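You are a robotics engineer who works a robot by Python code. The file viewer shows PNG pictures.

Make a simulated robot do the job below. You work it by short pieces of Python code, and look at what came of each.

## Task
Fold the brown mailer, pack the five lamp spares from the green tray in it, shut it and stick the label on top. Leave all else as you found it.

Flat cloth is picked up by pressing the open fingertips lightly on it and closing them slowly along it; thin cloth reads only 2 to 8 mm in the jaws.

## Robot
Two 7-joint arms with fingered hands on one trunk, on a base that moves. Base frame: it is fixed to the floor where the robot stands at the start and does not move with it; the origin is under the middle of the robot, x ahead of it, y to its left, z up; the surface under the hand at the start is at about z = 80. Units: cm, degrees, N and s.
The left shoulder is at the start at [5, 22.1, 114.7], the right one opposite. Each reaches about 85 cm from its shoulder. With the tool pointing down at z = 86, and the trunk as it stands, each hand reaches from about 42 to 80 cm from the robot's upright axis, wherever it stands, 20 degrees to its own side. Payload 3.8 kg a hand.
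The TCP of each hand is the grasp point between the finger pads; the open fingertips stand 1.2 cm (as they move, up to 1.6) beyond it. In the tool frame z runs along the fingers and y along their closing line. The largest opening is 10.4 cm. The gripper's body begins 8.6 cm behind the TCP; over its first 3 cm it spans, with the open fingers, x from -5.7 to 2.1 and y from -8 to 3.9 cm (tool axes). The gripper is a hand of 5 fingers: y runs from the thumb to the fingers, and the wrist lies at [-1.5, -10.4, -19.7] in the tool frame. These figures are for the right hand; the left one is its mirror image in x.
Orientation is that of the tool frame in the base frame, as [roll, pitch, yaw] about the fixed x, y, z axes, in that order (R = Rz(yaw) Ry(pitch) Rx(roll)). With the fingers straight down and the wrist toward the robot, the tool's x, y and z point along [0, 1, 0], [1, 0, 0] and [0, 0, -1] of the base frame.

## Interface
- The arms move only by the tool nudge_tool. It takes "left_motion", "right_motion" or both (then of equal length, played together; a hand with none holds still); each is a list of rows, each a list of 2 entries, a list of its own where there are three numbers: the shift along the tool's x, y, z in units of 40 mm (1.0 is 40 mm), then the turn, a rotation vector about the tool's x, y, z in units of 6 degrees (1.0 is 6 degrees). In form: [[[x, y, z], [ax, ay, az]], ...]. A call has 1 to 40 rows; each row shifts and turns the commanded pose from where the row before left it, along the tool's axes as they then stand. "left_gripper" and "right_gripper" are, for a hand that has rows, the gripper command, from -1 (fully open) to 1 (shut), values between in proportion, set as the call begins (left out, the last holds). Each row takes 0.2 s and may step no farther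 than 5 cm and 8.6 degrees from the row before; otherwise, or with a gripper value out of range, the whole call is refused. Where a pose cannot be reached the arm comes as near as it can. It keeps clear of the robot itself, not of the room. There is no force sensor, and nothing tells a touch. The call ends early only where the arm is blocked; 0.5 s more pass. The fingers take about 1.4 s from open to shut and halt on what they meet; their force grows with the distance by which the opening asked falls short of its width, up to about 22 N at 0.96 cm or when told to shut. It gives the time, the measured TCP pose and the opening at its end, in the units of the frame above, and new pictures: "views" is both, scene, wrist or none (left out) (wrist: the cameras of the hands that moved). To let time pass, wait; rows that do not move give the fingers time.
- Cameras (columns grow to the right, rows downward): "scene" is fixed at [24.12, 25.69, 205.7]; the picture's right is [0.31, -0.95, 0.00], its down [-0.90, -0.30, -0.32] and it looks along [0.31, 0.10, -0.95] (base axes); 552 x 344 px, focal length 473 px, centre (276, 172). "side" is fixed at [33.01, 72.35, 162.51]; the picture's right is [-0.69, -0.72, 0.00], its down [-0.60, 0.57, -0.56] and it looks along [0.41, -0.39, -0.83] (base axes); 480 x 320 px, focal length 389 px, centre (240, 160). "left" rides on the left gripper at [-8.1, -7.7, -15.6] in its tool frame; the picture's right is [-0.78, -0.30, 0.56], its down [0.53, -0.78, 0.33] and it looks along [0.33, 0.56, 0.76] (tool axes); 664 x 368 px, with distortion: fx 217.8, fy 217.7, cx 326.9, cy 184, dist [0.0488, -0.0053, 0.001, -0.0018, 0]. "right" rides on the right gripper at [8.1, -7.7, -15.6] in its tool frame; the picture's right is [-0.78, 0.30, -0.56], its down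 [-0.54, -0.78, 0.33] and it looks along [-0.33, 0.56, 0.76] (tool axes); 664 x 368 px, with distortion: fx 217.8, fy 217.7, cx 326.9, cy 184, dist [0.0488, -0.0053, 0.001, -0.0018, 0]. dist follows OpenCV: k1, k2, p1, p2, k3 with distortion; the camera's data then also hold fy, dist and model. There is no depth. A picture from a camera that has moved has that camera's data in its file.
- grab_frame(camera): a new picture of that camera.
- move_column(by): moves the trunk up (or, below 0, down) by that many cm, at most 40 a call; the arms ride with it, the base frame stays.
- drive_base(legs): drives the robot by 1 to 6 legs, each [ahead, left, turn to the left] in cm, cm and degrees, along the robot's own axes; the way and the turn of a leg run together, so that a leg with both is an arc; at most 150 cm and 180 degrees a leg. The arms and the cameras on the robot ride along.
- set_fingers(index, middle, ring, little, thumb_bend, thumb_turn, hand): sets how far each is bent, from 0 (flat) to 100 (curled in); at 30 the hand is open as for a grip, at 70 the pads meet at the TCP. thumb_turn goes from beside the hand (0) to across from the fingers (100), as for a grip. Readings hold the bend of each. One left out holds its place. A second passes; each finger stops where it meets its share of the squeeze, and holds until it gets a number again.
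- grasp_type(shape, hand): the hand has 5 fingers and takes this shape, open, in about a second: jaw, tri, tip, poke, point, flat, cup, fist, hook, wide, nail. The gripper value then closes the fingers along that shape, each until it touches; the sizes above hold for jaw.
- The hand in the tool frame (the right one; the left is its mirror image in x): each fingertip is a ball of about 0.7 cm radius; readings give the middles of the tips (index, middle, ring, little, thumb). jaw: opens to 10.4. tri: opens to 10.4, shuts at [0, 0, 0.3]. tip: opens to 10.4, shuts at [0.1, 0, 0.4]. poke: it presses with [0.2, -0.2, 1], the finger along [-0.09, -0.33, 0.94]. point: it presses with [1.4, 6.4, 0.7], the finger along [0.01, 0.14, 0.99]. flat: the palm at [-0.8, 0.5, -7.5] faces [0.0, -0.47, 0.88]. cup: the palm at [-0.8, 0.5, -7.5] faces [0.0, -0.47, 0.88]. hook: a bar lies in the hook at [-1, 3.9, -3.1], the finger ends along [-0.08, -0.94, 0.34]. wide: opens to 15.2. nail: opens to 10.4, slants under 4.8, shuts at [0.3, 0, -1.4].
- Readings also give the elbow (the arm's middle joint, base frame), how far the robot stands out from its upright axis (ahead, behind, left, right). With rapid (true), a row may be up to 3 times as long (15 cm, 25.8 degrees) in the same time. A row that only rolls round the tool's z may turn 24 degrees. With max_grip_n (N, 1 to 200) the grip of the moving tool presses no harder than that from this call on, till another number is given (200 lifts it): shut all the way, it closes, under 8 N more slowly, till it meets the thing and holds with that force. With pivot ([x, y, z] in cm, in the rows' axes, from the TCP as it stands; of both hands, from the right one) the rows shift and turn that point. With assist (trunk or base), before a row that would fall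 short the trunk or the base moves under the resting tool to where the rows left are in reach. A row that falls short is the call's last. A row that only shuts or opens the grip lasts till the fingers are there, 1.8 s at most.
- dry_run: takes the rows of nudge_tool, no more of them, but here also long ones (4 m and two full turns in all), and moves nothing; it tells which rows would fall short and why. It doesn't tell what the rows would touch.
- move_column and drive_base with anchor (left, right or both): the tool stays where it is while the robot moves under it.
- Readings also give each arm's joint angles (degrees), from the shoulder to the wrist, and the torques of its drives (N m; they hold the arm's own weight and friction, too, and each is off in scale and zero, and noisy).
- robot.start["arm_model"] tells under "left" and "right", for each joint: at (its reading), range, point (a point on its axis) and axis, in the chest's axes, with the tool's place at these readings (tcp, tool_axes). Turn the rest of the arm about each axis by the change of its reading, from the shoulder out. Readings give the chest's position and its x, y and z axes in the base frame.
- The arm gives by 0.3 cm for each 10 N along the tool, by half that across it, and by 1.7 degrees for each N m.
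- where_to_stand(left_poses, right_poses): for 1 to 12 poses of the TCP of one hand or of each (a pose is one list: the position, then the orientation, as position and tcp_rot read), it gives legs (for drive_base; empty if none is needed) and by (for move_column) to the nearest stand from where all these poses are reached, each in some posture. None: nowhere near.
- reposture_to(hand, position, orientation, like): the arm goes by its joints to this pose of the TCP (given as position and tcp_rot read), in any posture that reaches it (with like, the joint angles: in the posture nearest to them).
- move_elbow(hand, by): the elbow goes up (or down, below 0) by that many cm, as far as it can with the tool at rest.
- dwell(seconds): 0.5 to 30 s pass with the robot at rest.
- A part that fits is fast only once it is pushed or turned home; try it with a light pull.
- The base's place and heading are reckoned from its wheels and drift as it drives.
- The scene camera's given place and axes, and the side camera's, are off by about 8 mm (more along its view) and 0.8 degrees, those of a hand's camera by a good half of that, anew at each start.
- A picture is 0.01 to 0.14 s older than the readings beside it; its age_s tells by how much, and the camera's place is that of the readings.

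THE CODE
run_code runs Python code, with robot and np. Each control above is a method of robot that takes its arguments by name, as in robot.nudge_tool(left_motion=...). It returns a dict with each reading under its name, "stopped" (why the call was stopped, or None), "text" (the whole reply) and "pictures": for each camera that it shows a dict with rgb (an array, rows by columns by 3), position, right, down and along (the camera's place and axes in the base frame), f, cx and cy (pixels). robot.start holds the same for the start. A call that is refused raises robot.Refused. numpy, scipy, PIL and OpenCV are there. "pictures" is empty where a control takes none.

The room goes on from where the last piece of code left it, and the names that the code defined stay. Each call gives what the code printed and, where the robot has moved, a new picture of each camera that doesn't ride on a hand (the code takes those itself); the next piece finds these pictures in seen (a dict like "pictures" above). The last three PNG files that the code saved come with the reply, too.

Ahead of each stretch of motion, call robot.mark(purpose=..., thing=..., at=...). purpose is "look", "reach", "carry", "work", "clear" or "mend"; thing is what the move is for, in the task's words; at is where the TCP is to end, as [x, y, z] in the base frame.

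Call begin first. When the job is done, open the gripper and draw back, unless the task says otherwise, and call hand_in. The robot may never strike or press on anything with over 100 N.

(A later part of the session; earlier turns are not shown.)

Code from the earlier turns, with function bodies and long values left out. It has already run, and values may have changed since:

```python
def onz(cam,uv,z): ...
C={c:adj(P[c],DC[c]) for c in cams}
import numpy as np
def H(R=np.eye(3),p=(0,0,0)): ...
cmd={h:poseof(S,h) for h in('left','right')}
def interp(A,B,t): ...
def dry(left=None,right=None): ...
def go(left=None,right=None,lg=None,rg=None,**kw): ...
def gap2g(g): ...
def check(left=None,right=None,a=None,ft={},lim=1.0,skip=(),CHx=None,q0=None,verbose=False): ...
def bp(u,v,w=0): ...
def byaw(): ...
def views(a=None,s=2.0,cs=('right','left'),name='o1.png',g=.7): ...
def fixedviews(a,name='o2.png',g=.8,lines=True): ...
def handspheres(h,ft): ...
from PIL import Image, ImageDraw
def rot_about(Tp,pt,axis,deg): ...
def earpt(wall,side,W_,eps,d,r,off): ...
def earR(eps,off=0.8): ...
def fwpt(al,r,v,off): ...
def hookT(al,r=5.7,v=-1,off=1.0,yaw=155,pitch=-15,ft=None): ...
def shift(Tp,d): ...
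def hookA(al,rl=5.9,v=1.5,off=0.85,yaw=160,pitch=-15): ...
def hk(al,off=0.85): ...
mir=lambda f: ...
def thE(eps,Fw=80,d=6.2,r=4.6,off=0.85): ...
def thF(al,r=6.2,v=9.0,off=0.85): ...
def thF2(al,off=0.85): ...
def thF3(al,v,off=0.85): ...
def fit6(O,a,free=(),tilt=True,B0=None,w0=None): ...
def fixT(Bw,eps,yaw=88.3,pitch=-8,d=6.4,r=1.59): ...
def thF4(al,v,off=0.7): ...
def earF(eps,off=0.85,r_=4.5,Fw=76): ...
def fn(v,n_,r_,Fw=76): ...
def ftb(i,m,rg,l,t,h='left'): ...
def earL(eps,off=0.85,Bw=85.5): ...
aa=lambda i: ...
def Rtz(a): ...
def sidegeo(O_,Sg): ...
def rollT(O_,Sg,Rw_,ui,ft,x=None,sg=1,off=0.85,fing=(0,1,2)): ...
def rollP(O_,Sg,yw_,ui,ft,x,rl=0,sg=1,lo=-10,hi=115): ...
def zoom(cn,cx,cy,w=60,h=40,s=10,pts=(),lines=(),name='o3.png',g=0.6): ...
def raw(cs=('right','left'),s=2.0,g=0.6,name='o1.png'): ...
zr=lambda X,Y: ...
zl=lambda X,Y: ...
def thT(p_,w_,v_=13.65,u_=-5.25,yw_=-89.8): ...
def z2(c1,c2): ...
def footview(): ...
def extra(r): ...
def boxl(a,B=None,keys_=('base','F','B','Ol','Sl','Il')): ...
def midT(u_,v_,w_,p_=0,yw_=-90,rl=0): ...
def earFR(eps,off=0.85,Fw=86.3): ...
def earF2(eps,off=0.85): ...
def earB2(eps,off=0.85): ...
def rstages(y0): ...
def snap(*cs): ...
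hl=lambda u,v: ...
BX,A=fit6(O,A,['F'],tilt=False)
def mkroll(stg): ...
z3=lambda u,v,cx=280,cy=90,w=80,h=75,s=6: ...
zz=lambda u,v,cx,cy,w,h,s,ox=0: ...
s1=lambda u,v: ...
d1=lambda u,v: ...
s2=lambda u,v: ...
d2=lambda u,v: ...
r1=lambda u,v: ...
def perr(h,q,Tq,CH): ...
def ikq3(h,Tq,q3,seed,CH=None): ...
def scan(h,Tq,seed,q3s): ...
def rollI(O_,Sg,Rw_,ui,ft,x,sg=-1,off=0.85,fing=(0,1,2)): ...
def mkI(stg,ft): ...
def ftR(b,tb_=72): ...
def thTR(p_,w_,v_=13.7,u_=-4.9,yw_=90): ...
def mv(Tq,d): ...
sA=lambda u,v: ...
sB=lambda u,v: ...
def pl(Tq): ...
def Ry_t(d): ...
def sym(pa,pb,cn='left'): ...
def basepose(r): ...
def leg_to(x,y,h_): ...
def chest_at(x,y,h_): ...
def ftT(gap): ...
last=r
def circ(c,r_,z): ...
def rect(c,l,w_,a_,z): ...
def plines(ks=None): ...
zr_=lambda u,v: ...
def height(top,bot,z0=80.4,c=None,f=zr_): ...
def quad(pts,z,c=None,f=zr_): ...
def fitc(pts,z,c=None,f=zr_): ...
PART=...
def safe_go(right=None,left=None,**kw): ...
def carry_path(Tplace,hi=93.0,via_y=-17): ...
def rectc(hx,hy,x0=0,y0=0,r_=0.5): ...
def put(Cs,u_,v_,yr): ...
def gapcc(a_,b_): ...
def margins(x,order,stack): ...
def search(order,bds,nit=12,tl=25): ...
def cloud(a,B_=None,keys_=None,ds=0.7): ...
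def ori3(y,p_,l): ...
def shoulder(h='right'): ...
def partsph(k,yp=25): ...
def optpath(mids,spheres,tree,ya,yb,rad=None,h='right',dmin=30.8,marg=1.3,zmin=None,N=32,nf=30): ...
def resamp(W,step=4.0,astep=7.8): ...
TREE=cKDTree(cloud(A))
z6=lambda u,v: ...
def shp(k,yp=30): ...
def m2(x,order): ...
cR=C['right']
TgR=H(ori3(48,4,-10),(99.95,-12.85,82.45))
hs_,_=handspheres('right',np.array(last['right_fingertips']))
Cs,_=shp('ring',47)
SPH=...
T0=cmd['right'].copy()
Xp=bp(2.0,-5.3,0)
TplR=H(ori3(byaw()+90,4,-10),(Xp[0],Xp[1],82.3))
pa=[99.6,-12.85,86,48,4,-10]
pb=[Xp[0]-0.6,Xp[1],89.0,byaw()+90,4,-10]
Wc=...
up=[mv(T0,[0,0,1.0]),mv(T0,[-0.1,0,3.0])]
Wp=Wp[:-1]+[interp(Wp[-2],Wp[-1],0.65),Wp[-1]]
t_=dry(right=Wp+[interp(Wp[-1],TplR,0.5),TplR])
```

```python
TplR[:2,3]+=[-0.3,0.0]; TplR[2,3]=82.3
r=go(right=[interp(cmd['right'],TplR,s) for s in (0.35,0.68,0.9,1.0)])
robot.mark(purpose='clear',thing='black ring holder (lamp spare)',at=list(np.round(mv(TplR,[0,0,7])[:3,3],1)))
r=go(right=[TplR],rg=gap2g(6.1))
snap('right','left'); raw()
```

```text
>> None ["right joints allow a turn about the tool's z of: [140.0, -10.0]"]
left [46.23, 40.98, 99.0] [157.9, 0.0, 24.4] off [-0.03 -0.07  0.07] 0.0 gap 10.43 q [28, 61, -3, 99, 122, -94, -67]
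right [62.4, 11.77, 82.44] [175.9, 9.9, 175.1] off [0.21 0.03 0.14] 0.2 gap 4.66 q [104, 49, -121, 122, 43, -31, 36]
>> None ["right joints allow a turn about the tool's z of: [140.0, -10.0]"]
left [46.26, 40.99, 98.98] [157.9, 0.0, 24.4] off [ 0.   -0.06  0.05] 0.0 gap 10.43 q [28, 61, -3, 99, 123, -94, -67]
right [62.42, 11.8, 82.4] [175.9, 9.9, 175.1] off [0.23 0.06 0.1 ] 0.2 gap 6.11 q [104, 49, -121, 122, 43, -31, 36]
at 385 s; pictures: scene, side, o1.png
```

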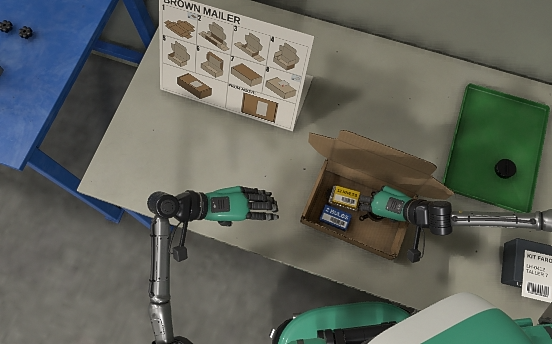

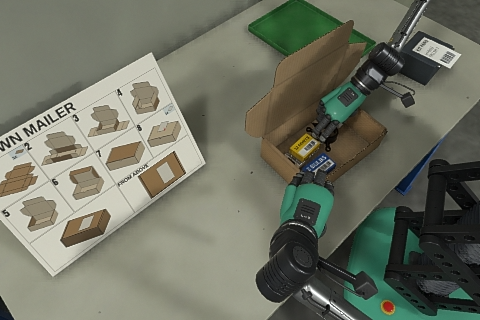

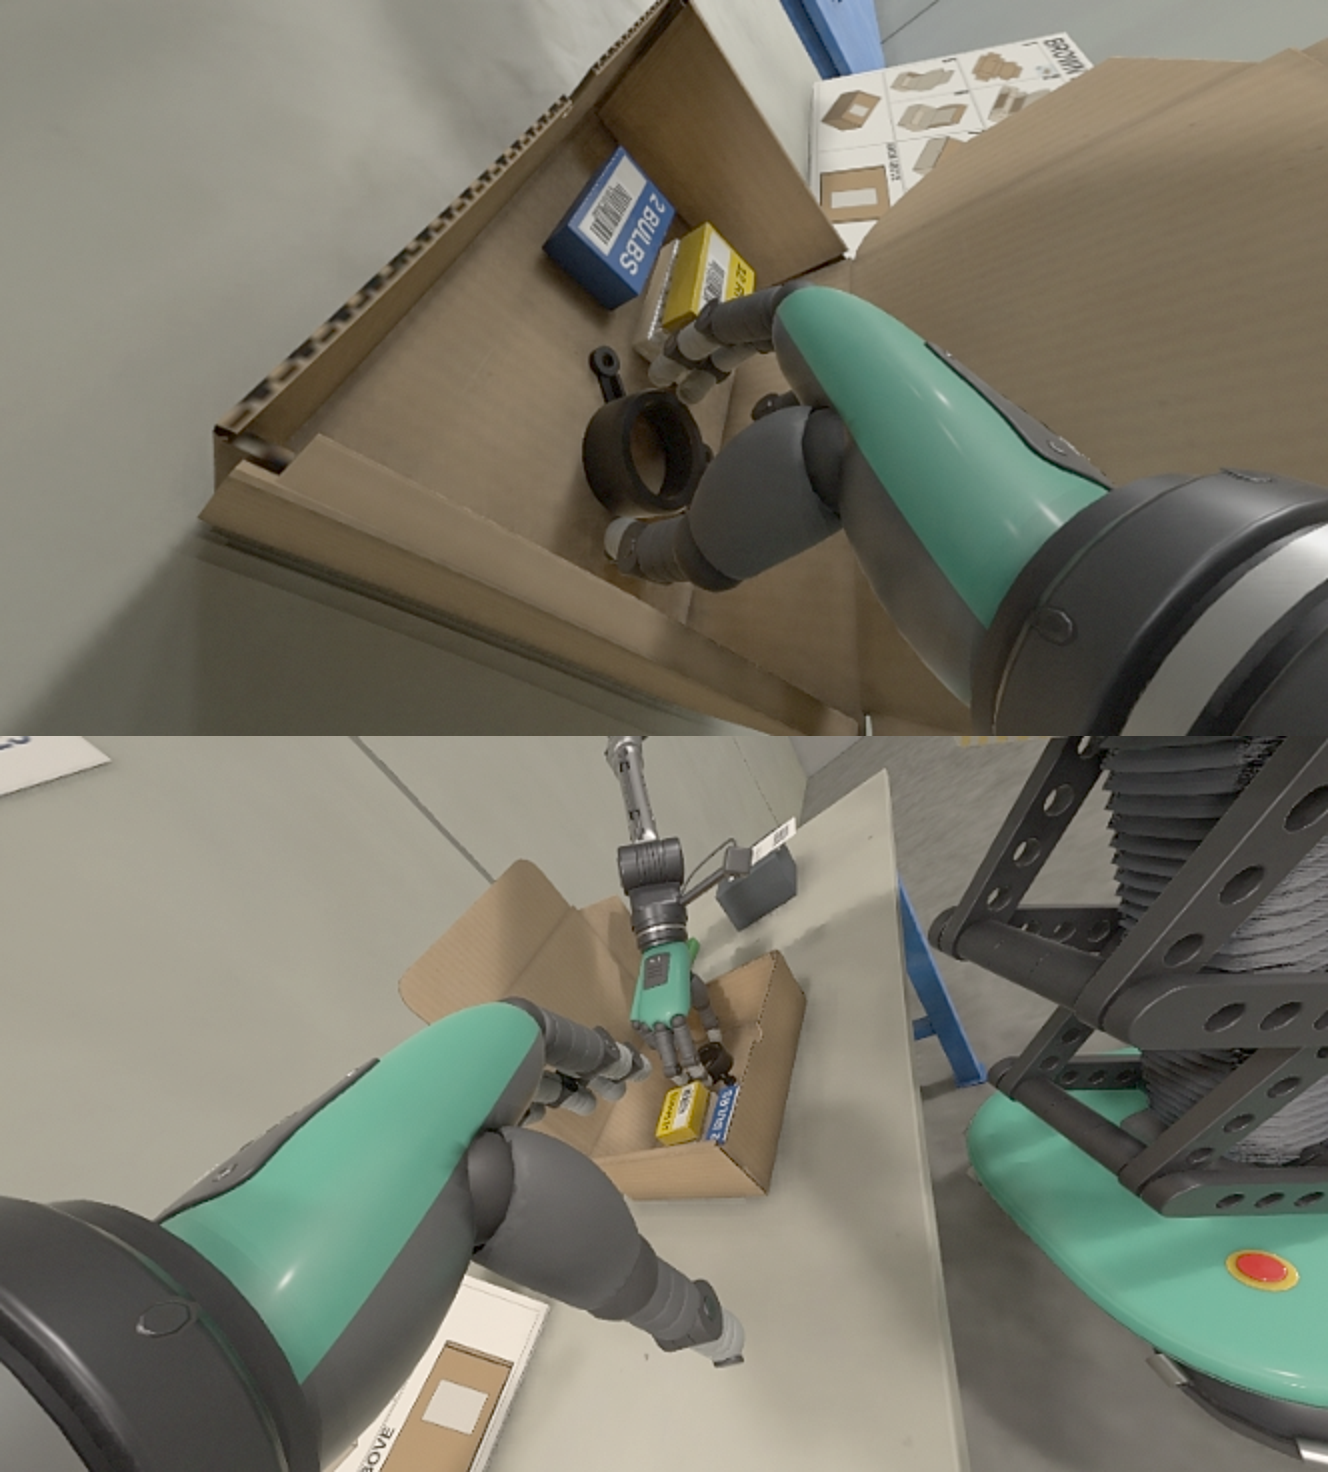

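```python
import inspect
snap('left','right','scene','side'); views(A); fixedviews(A)
Image.fromarray(C['scene']['rgb']).resize((1104,688),Image.BICUBIC).save('o3.png')
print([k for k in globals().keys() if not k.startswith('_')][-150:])
```

```text
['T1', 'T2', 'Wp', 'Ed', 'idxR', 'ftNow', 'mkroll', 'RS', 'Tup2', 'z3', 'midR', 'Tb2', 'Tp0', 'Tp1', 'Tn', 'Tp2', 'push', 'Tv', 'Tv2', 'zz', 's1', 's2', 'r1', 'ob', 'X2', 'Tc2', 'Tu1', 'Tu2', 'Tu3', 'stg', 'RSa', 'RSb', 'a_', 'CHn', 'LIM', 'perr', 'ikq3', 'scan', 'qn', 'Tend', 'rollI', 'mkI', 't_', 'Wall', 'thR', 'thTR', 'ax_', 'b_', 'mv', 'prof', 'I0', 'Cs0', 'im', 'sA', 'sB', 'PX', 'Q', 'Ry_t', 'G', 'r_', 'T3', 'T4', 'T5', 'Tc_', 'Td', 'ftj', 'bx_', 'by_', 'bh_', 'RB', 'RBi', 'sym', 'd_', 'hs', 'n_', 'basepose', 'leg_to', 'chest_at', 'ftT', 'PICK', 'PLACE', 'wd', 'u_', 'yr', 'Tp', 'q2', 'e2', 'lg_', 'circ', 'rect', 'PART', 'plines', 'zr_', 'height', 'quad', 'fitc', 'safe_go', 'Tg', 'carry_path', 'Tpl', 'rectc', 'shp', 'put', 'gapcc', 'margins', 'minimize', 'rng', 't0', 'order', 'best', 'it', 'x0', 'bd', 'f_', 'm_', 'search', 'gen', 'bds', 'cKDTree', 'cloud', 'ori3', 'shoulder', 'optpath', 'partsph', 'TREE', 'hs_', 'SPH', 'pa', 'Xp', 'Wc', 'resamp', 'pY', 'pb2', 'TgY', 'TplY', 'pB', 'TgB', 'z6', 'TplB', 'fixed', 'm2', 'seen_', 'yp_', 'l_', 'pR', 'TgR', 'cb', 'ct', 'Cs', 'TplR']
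at 385 s; pictures: o1.png, o2.png, o3.png
```

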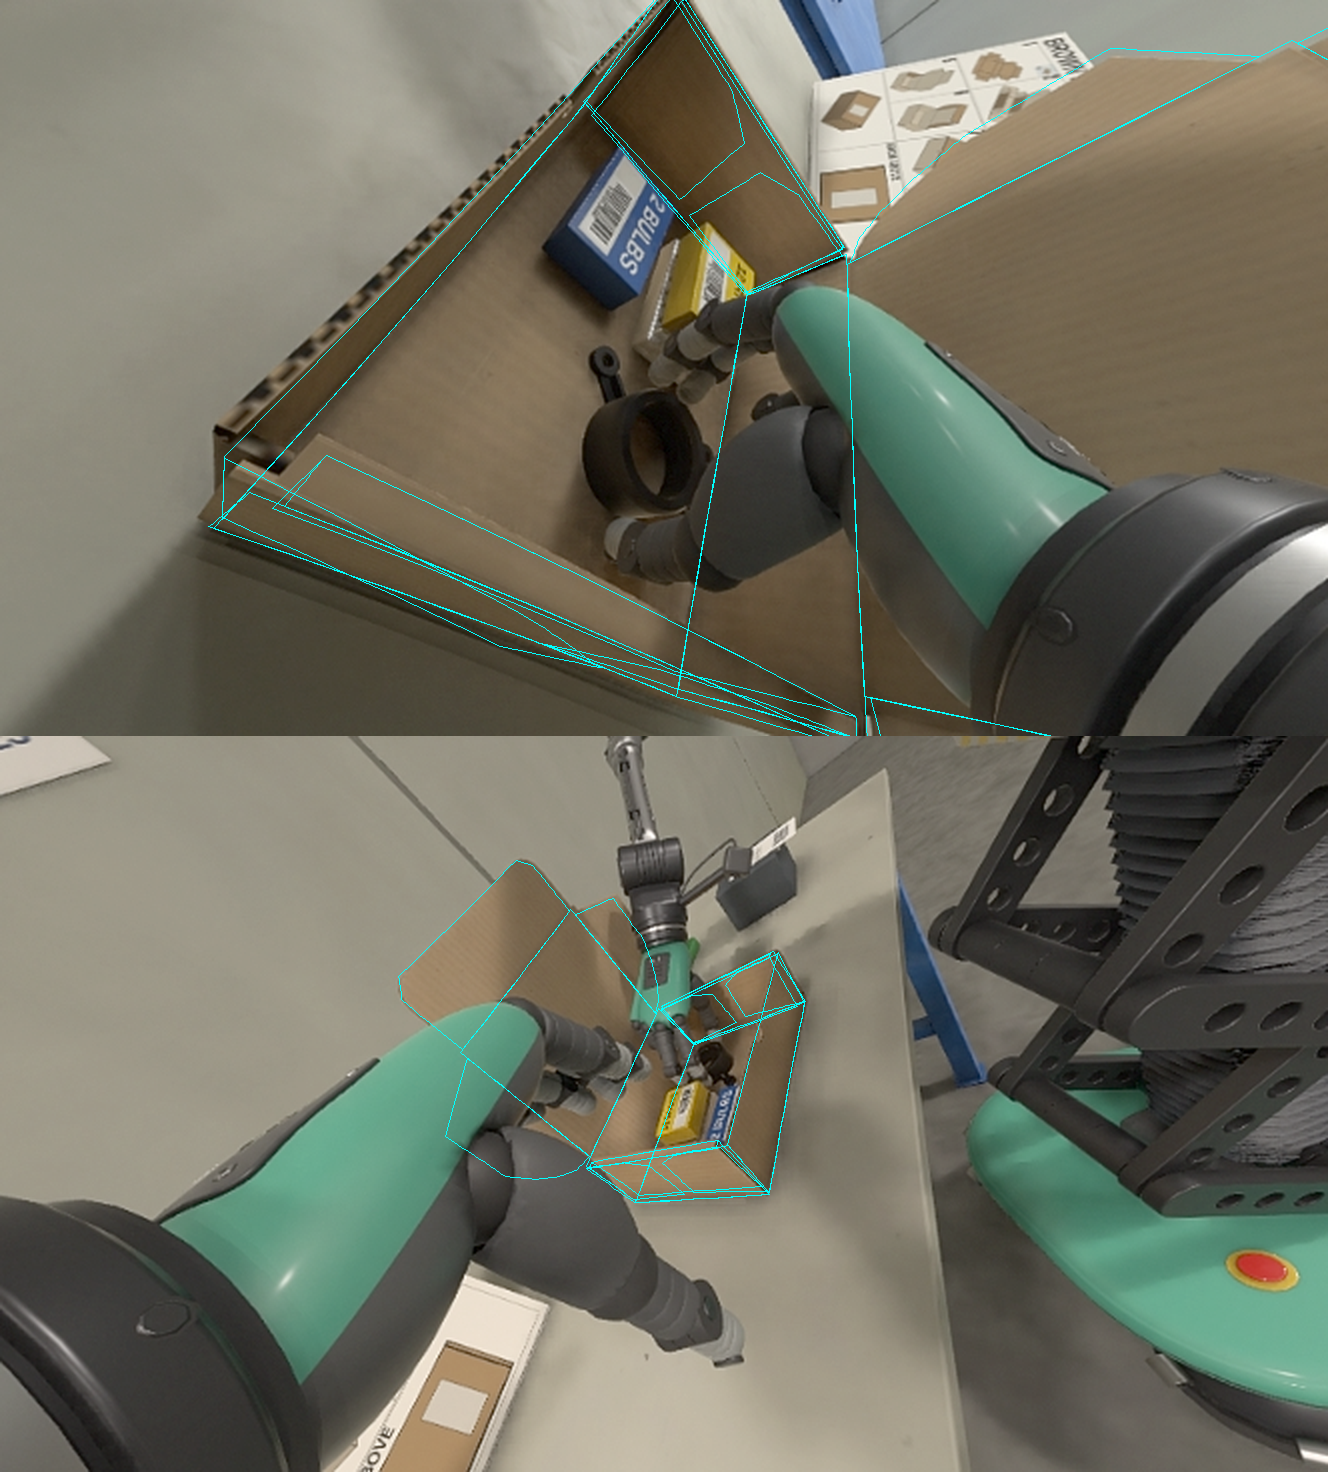

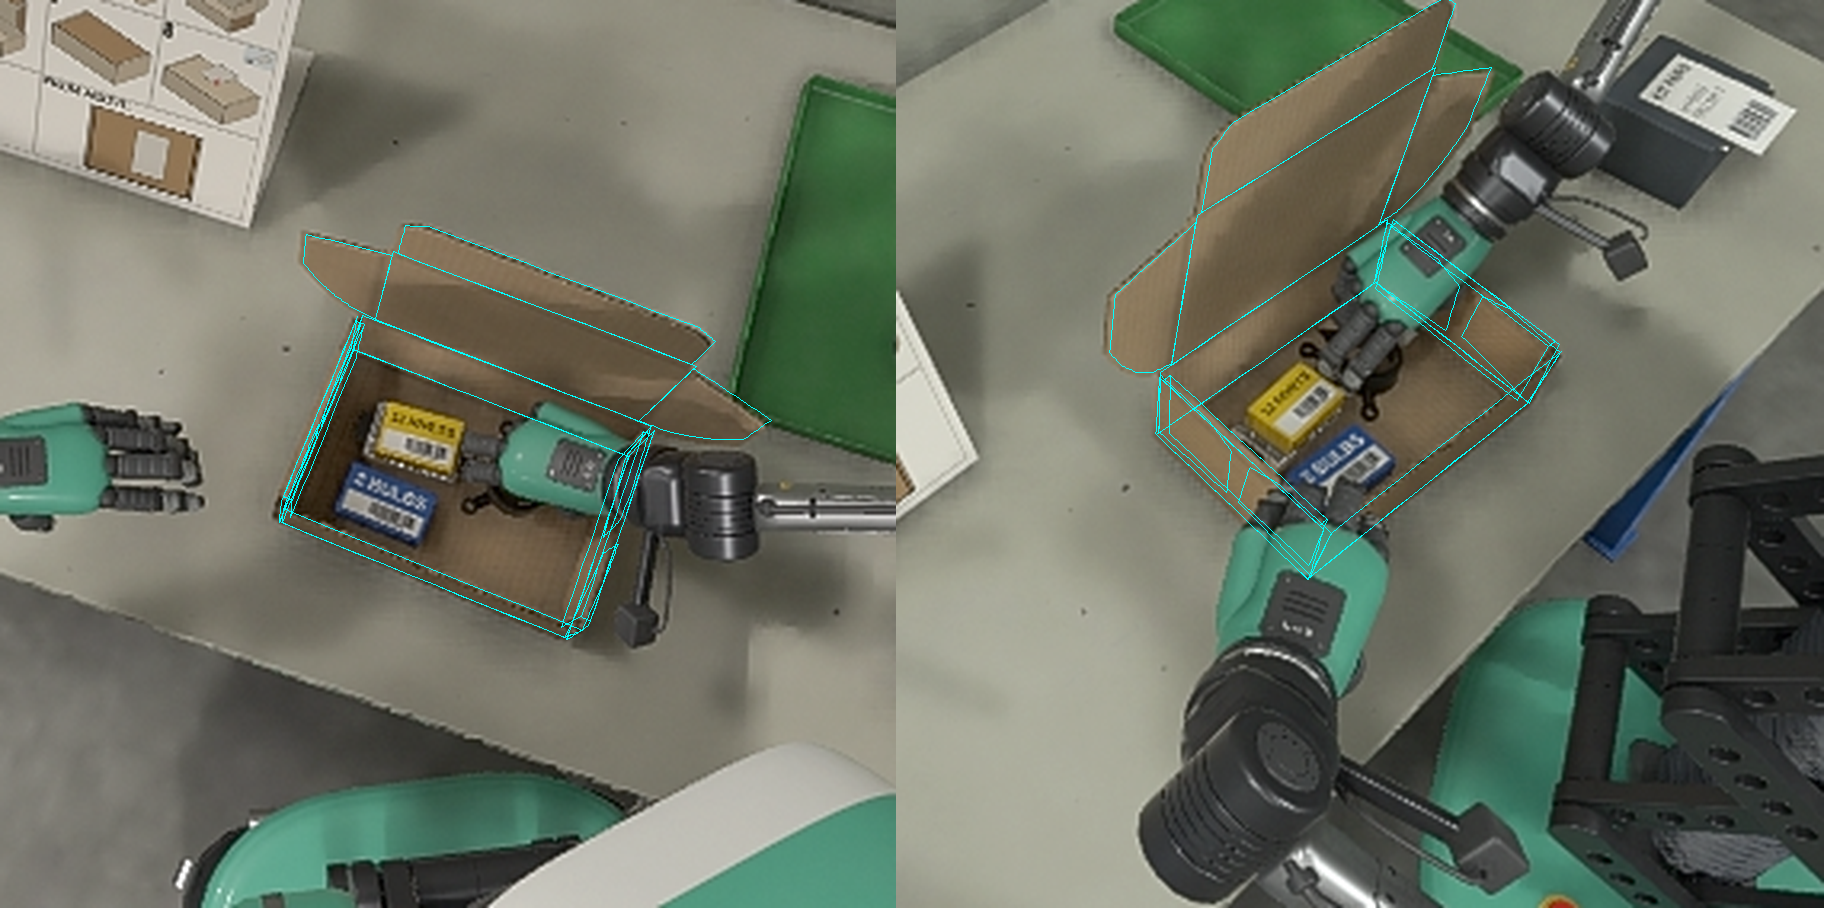

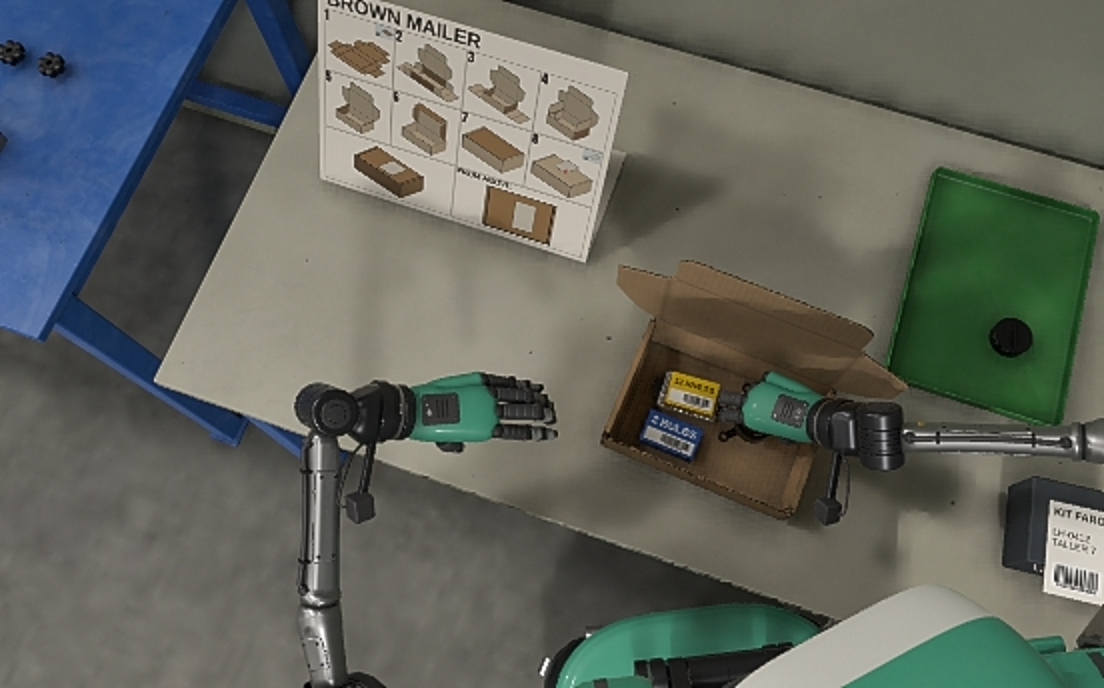

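```python
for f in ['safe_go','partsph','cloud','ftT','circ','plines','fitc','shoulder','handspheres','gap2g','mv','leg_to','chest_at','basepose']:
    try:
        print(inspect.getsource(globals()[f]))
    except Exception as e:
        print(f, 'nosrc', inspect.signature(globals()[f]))
print(PART); print(byaw()); print(SPH.shape, TREE.n)
print(last.keys() if isinstance(last,dict) else type(last))
```

```text
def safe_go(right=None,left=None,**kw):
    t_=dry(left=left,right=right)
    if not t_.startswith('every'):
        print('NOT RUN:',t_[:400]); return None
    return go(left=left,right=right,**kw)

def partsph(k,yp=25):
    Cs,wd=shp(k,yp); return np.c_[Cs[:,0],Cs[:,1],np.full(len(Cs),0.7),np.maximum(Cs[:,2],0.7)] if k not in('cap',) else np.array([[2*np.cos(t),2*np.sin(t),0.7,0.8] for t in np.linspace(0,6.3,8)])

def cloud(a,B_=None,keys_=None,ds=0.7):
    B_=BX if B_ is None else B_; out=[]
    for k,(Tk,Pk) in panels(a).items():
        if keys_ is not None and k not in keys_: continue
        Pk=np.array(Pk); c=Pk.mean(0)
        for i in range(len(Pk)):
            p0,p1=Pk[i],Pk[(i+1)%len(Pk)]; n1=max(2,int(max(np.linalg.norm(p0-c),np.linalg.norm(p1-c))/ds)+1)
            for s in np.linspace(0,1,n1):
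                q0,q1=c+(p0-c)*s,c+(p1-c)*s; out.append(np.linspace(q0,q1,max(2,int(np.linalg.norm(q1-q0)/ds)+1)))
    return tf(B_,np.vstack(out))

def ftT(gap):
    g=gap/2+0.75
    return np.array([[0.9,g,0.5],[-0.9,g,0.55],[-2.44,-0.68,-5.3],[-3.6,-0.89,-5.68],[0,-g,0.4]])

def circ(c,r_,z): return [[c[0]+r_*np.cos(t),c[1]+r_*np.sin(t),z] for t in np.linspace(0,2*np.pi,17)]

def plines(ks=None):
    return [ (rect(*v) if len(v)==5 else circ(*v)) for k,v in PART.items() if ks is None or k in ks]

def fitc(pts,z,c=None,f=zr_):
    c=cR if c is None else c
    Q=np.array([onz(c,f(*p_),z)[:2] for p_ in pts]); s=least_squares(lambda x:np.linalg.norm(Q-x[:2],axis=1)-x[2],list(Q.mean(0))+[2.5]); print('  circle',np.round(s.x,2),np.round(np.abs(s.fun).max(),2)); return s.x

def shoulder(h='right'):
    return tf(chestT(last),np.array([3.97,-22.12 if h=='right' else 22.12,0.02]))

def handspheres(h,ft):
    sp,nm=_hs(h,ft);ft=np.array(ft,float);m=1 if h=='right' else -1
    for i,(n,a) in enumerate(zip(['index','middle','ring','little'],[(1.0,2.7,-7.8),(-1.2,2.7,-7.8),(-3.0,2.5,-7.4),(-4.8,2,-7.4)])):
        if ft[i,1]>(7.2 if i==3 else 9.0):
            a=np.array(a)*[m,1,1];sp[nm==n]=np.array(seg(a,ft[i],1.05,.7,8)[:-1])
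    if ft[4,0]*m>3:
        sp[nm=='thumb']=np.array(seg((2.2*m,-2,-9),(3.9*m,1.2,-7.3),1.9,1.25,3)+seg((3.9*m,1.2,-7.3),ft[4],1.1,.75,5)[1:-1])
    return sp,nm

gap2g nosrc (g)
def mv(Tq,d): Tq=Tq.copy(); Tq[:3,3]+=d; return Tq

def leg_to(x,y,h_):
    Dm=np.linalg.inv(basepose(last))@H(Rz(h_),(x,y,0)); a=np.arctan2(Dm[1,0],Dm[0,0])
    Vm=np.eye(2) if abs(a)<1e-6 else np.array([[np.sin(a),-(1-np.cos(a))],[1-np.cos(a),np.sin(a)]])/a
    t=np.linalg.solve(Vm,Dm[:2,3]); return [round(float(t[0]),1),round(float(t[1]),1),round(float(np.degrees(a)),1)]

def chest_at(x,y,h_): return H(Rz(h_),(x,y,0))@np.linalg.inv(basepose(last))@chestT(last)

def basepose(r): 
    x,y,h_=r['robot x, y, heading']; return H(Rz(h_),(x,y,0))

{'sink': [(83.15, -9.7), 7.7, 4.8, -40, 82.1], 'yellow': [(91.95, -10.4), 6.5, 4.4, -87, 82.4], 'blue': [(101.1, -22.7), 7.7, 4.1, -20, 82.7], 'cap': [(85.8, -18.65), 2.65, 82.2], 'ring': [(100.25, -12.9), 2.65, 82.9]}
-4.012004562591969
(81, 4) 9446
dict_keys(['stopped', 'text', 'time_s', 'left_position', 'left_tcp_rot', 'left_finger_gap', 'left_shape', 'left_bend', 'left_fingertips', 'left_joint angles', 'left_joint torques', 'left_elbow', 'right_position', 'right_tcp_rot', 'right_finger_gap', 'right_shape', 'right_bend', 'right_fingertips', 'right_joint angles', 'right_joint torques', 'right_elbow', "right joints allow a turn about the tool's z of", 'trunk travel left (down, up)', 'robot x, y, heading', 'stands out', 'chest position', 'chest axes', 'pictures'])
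at 385 s; pictures: none, as the robot has not moved
```

```python
T0=cmd['right']; 
hs_,_=handspheres('right',ftT(7.2))
pC=np.array([85.8,-18.65,81.85])
ya=[T0[0,3]-0.3,T0[1,3],T0[2,3]+3.8,byaw()+90,4,-10]
print(np.allclose(ori3(*ya[3:]),T0[:3,:3],atol=0.01))
for yw in (75,):
    yb=[pC[0]-0.25,pC[1],pC[2]+5,yw,3,0]
    Wc=optpath([[59.5,7,92,95,9,-6],[61,-4,91,98,12,0],[71,-12,90,85,9,-2]],hs_,TREE,ya,yb,zmin=84.0,marg=1.2)
    W=[mv(T0,[0,0,1.2]),Wc[0]]+resamp(Wc,4.3,8)
    print(len(W),dry(right=W)[:200])
    print(check(None,W,A,ft={'right':ftT(7.0)},lim=1.0))
```

```text
True
viol wrist 0.00 clear 0.25
[[59.0, 9.0, 92.0, 97.0, 4.0, -2.0], [61.0, -6.0, 90.0, 99.0, 8.0, 2.0], [72.0, -13.0, 89.0, 88.0, 6.0, 1.0]]
15 every row is in reach
right fingertips at the last pose, as now bent (base frame): [[85.8, -14.8, 86.6], [87.6, -15.2, 86.6], [87.9, -20.2, 92.4], [89.0, -20.6, 93.1], [84.7, -22.3, 86.3]]
rows 15 ik err {'left': np.float64(0.0), 'right': np.float64(0.0)} end q {'left': [28, 63, -4, 99, 124, -92, -68], 'right': [101, 77, -108, 79, 131, -53, -66]}
  r Sr/thumb 0.58@0; r Ir/thumb 0.58@0
{'left': array([ 27.87,  63.29,  -4.13,  98.78, 124.33, -92.25, -68.13]), 'right': array([ 101.03,   77.48, -108.4 ,   79.11,  131.19,  -52.62,  -66.27])}
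at 385 s; pictures: scene, side
```

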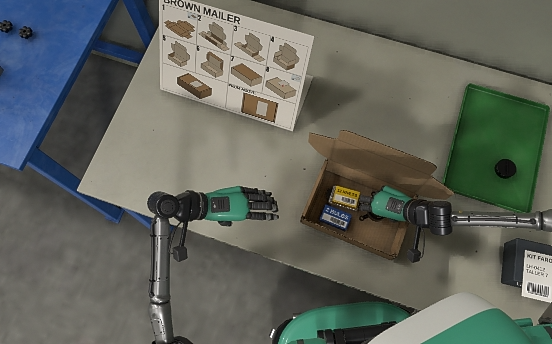

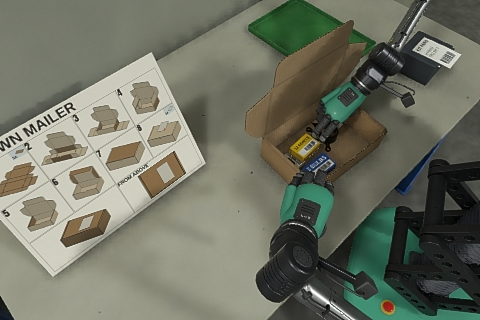

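```python
robot.mark(purpose='reach',thing='black cap (lamp spare)',at=[85.8,-18.65,81.85])
r=safe_go(right=W,rg=gap2g(6.9))
snap('right'); cR=C['right']
zoom('right',320,225,110,85,6,lines=plines(['cap']))
print(r['right_position'],r['right_finger_gap'],r['stopped'])
```

```text
>> None ["right joints allow a turn about the tool's z of: [220.0, -110.0]"]
left [46.28, 40.99, 98.98] [157.9, 0.0, 24.4] off [ 0.02 -0.06  0.05] 0.0 gap 10.43 q [28, 61, -3, 99, 122, -94, -67]
right [85.74, -18.83, 86.9] [176.9, -0.2, 165.3] off [ 0.19 -0.18  0.05] 0.4 gap 6.77 q [109, 76, -118, 78, 135, -52, -68]
[85.74, -18.83, 86.9] 6.77 None
at 389 s; pictures: scene, side, o3.png
```

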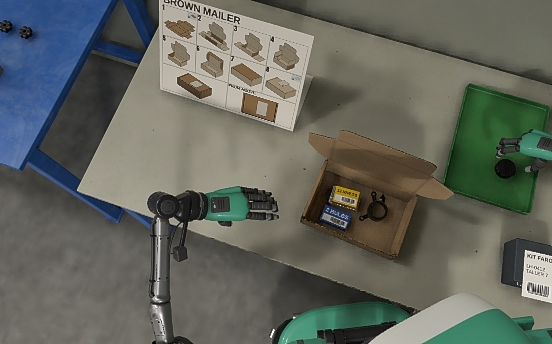

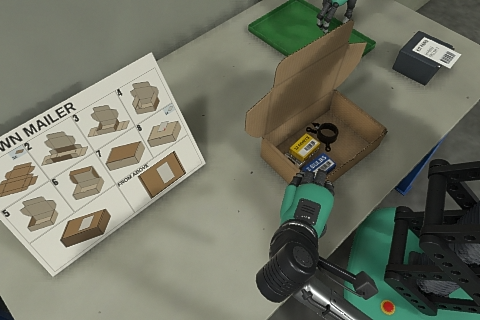

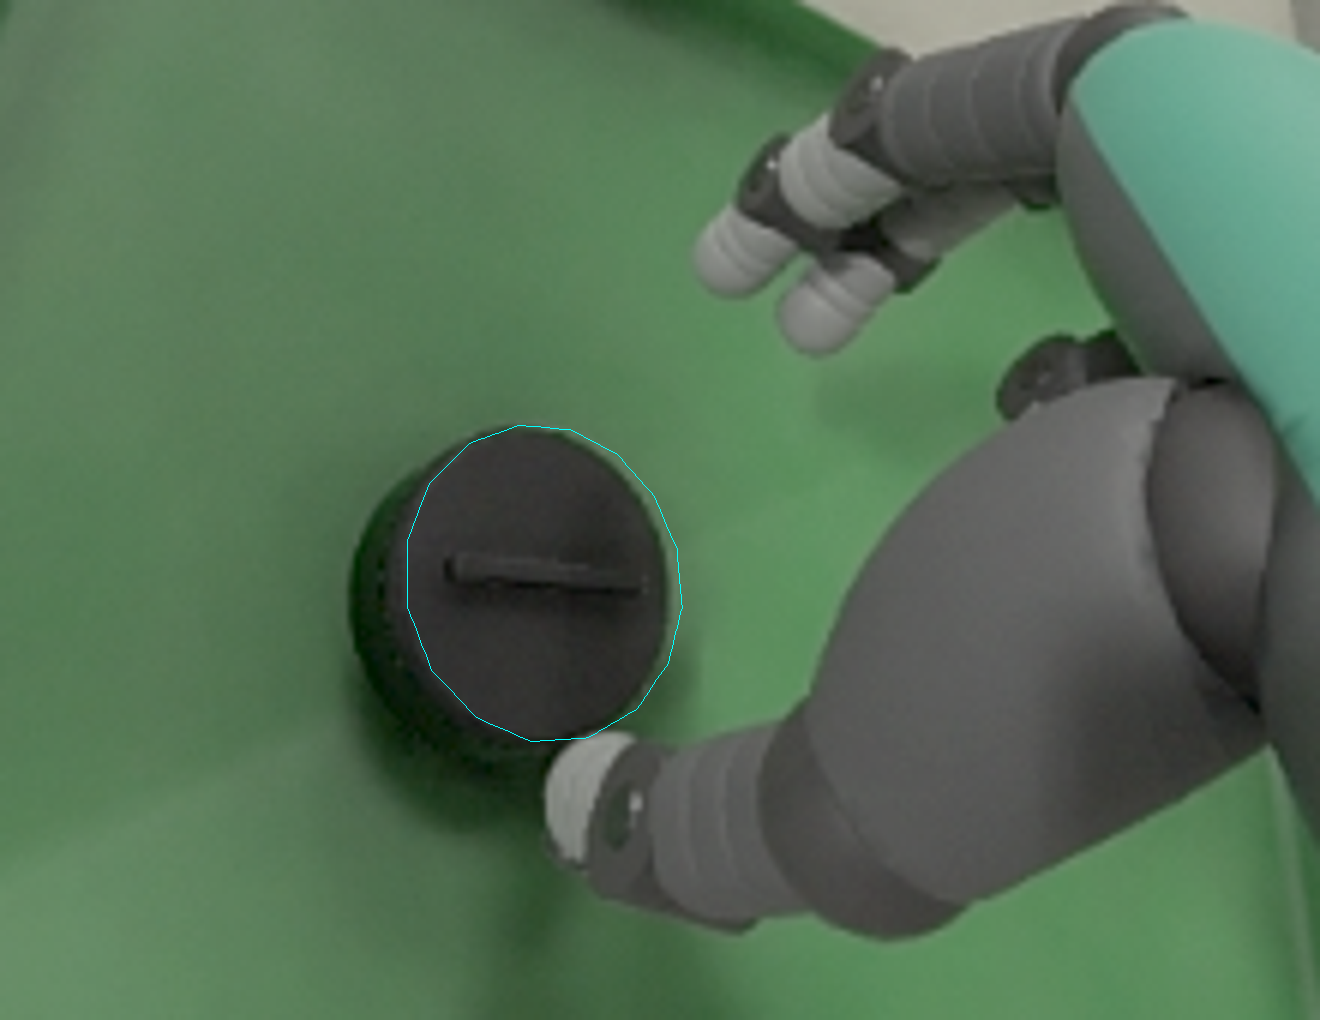

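```python
Tg=cmd['right'].copy(); Tg[:3,3]=[85.38,-18.48,81.8]
W=[interp(cmd['right'],Tg,s) for s in (0.45,0.8,1.0)]
r=safe_go(right=W)
r=go(right=[Tg],rg=1,max_grip_n=10)
snap('right'); cR=C['right']
zoom('right',320,225,110,85,6)
print(r['right_position'],r['right_finger_gap'],r['right_fingertips'],r['stopped'])
```

```text
>> None ["right joints allow a turn about the tool's z of: [30.0, -70.0]"]
left [46.27, 40.99, 98.99] [157.9, 0.0, 24.4] off [ 0.01 -0.06  0.06] 0.0 gap 10.43 q [28, 61, -3, 99, 122, -94, -67]
right [85.53, -18.32, 81.92] [176.9, -0.2, 165.3] off [0.15 0.16 0.12] 0.4 gap 6.77 q [100, 73, -117, 75, 140, -47, -75]
>> None ["right joints allow a turn about the tool's z of: [30.0, -70.0]"]
left [46.27, 40.98, 98.99] [157.9, 0.0, 24.4] off [ 0.01 -0.07  0.06] 0.0 gap 10.43 q [28, 61, -3, 99, 122, -94, -67]
right [85.57, -18.34, 81.93] [176.9, -0.1, 165.3] off [0.19 0.14 0.13] 0.3 gap 4.52 q [100, 73, -117, 75, 140, -47, -75]
[85.57, -18.34, 81.93] 4.52 [[0.77, 2.94, 0.4], [-0.89, 2.86, 0.45], [-2.41, -0.75, -5.96], [-3.61, -0.78, -6.58], [0.05, -3.16, 0.29]] None
at 391 s; pictures: scene, side, o3.png
```

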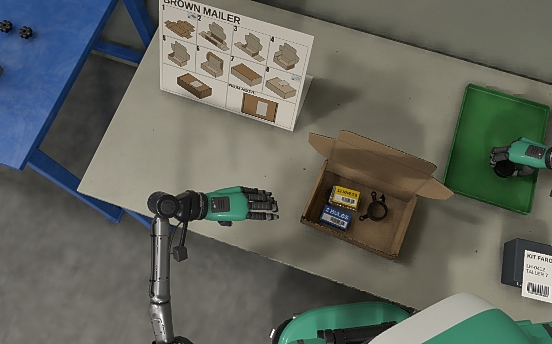

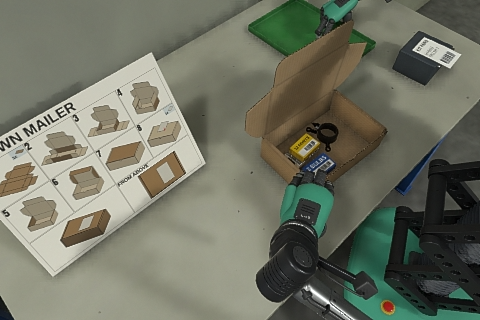

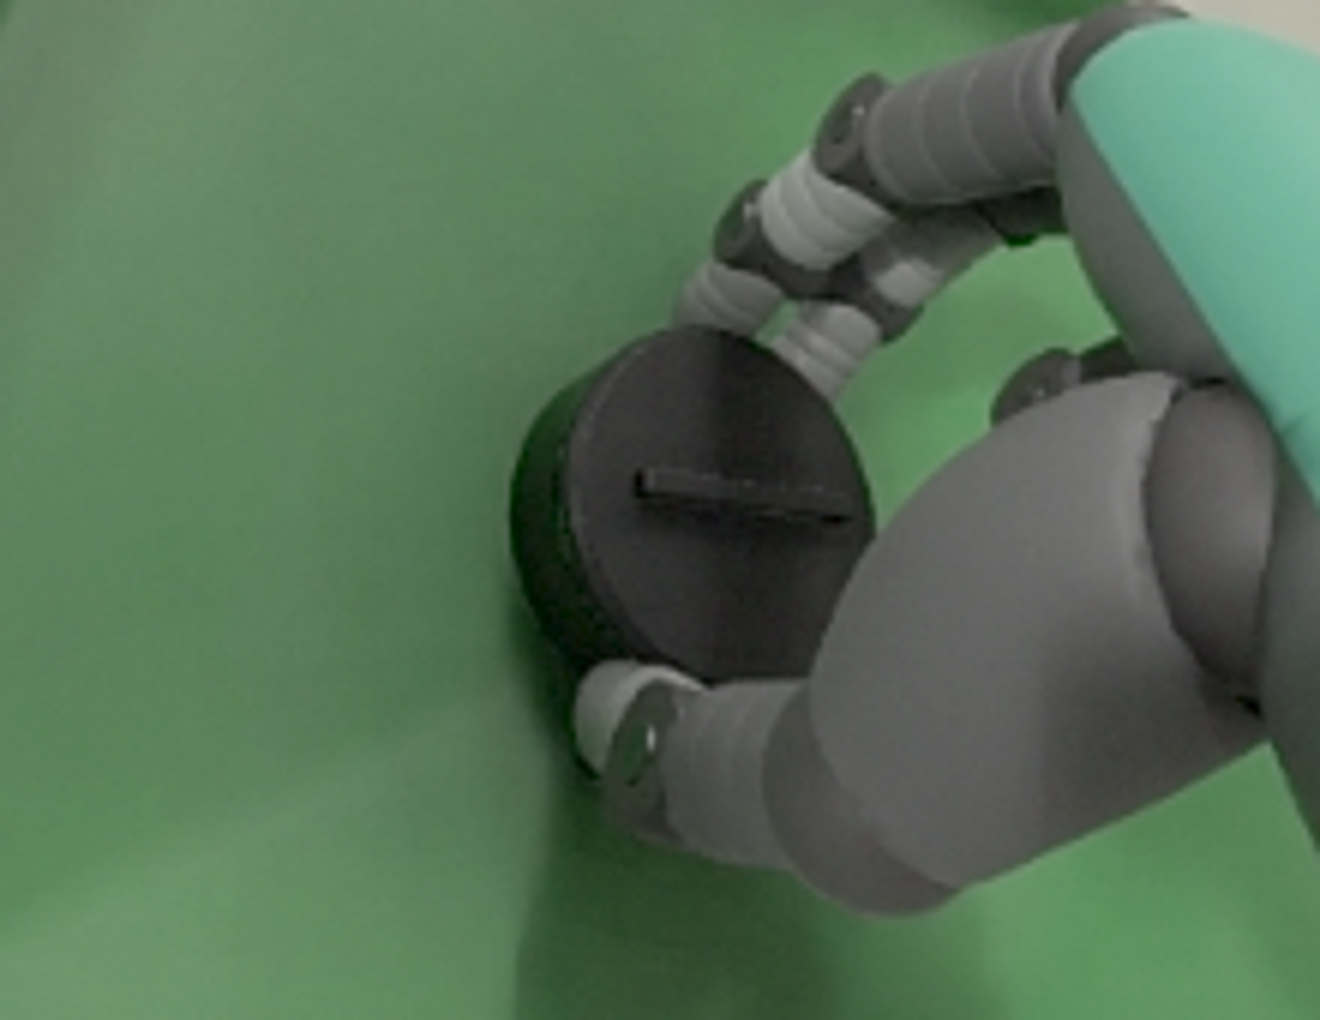

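```python
snap('scene','side','left')
pl_=bp(-4.3,-5.5)
zoom('scene',368,200,45,40,12,lines=[circ(pl_,2.5,80.4),circ(bp(2,-5.3),2.65,82.9)],g=0.6)
T0=cmd['right']; hs_,_=handspheres('right',ftT(5.0)); SPH=np.vstack([hs_,partsph('cap')])
ya=[T0[0,3]-0.2,T0[1,3],T0[2,3]+3.8,75,3,0]
yb=[pl_[0]-0.2,pl_[1],86.3,byaw()+88,3,0]
Wc=optpath([[72,-13,90,88,6,1],[61,-5,91,99,8,2],[57,7,92,95,4,0]],SPH,TREE,ya,yb,zmin=84.0,marg=1.2)
Tpl=H(ori3(*yb[3:]),[yb[0],yb[1],81.75])
W=[mv(T0,[0,0,1.2]),Wc[0]]+resamp(Wc,4.3,8)+[mv(Tpl,[0,0,1.8]),mv(Tpl,[0,0,.5]),Tpl]
print(len(W),dry(right=W)[:200])
print(check(None,W,A,ft={'right':ftT(6.0)},lim=1.0))
```

```text
viol wrist 0.00 clear 0.00
[[71.0, -13.0, 89.0, 87.0, 3.0, 2.0], [60.0, -5.0, 90.0, 98.0, 4.0, 4.0], [58.0, 7.0, 91.0, 95.0, 3.0, 4.0]]
17 every row is in reach
right fingertips at the last pose, as now bent (base frame): [[55.6, 15.1, 81.5], [57.4, 14.9, 81.5], [58.6, 10.8, 87.7], [59.7, 10.7, 88.3], [55.8, 8.9, 81.3]]
rows 17 ik err {'left': np.float64(0.0), 'right': np.float64(0.0)} end q {'left': [28, 63, -4, 99, 124, -92, -68], 'right': [88, 51, -107, 127, 49, -38, 32]}
  r items/thumb -0.80@0; r items/middle -0.75@0; r items/index -0.75@0; r items/middle_tip -0.70@0; r items/thumb_tip -0.70@0; r items/index_tip -0.70@0; r tray/thumb_tip -0.30@0; r tray/middle_tip -0.05@0; r tray/index_tip -0.00@0; r base/thumb_tip 0.17@16; r table/thumb_tip 0.30@16; r base/middle_tip 0.42@16; r base/index_tip 0.47@16; r table/middle_tip 0.55@16; r tray/thumb 0.58@0; r Ir/thumb 0.60@16; r table/index_tip 0.60@16; r Sr/thumb 0.64@14; r Sr/thumb_tip 0.71@12; r Ir/thumb_tip 0.71@12; r tray/middle 0.93@0; r tray/index 0.95@0
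{'left': array([ 27.89,  63.33,  -4.37,  98.67, 124.34, -92.15, -68.31]), 'right': array([  88.27,   51.46, -106.74,  126.74,   49.2 ,  -38.2 ,   32.22])}
at 391 s; pictures: scene, side, o3.png
```

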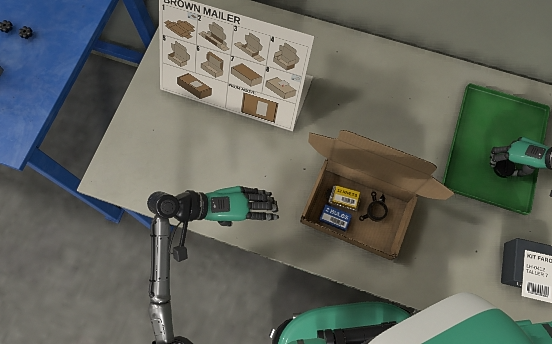

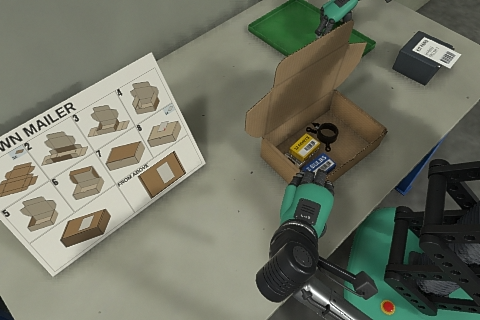

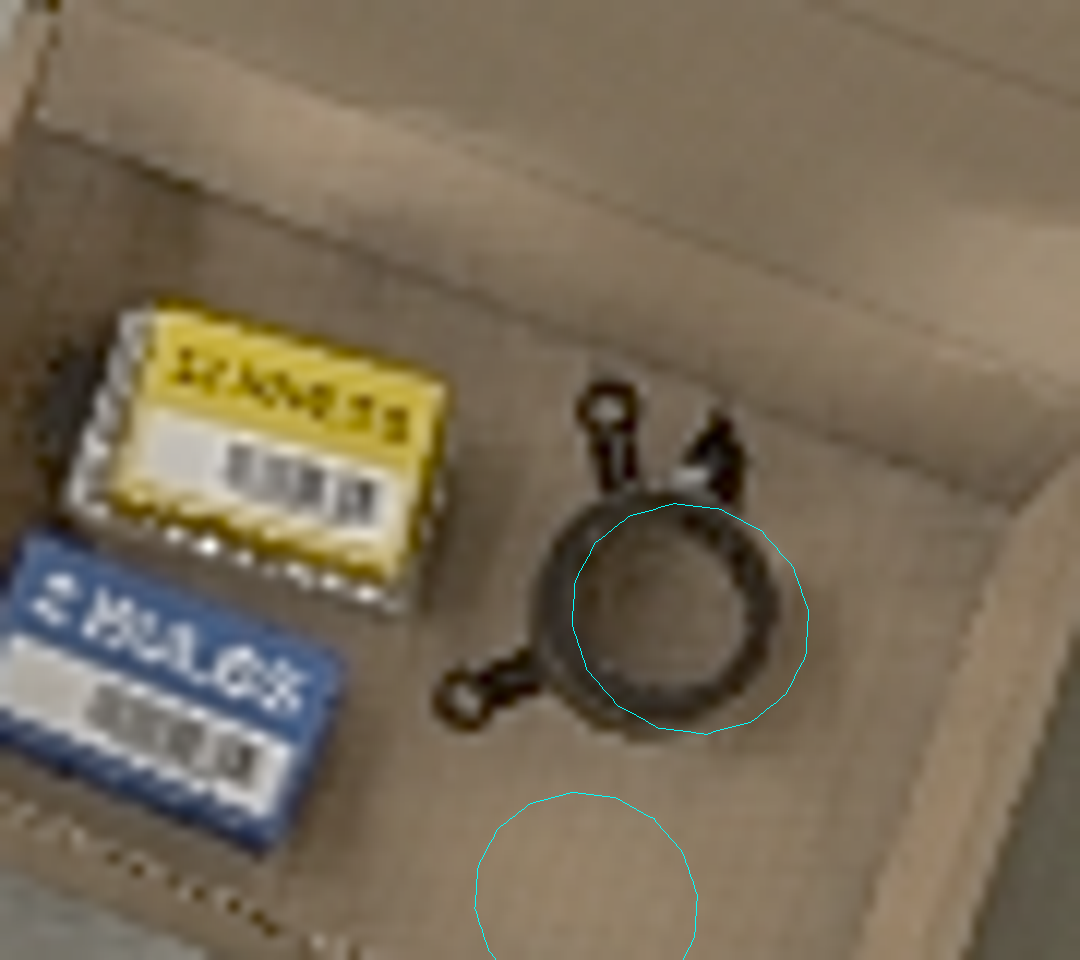

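```python
pl_=bp(-4.2,-5.25)
yb=[pl_[0]-0.2,pl_[1],86.3,byaw()+88,3,0]
Wc=optpath([[71,-13,89.5,87,3,2],[60,-5,90.5,98,4,4],[58,7,91.5,95,3,4]],SPH,TREE,ya,yb,zmin=84.2,marg=1.5)
Tpl=H(ori3(*yb[3:]),[yb[0],yb[1],81.8])
W=[mv(T0,[0,0,1.2]),Wc[0]]+resamp(Wc,4.2,7.8)
robot.mark(purpose='carry',thing='black cap into the mailer',at=[round(float(v),1) for v in Tpl[:3,3]])
r=safe_go(right=W)
snap('right','left'); views(A)
print(r['right_position'],r['right_finger_gap'],r['stopped'])
```

```text
viol wrist 0.00 clear 0.00
[[71.0, -13.0, 89.0, 87.0, 4.0, 2.0], [60.0, -5.0, 90.0, 97.0, 4.0, 5.0], [58.0, 7.0, 91.0, 94.0, 3.0, 4.0]]
>> None ["right joints allow a turn about the tool's z of: [130.0, -10.0]"]
left [46.25, 40.96, 99.02] [157.9, 0.0, 24.4] off [-0.01 -0.09  0.09] 0.0 gap 10.43 q [28, 61, -2, 99, 123, -94, -67]
right [55.94, 12.25, 86.17] [176.8, -0.1, 174.0] off [-0.17  0.02 -0.13] 0.2 gap 4.5 q [108, 49, -118, 130, 57, -35, 38]
[55.94, 12.25, 86.17] 4.5 None
at 395 s; pictures: scene, side, o1.png
```

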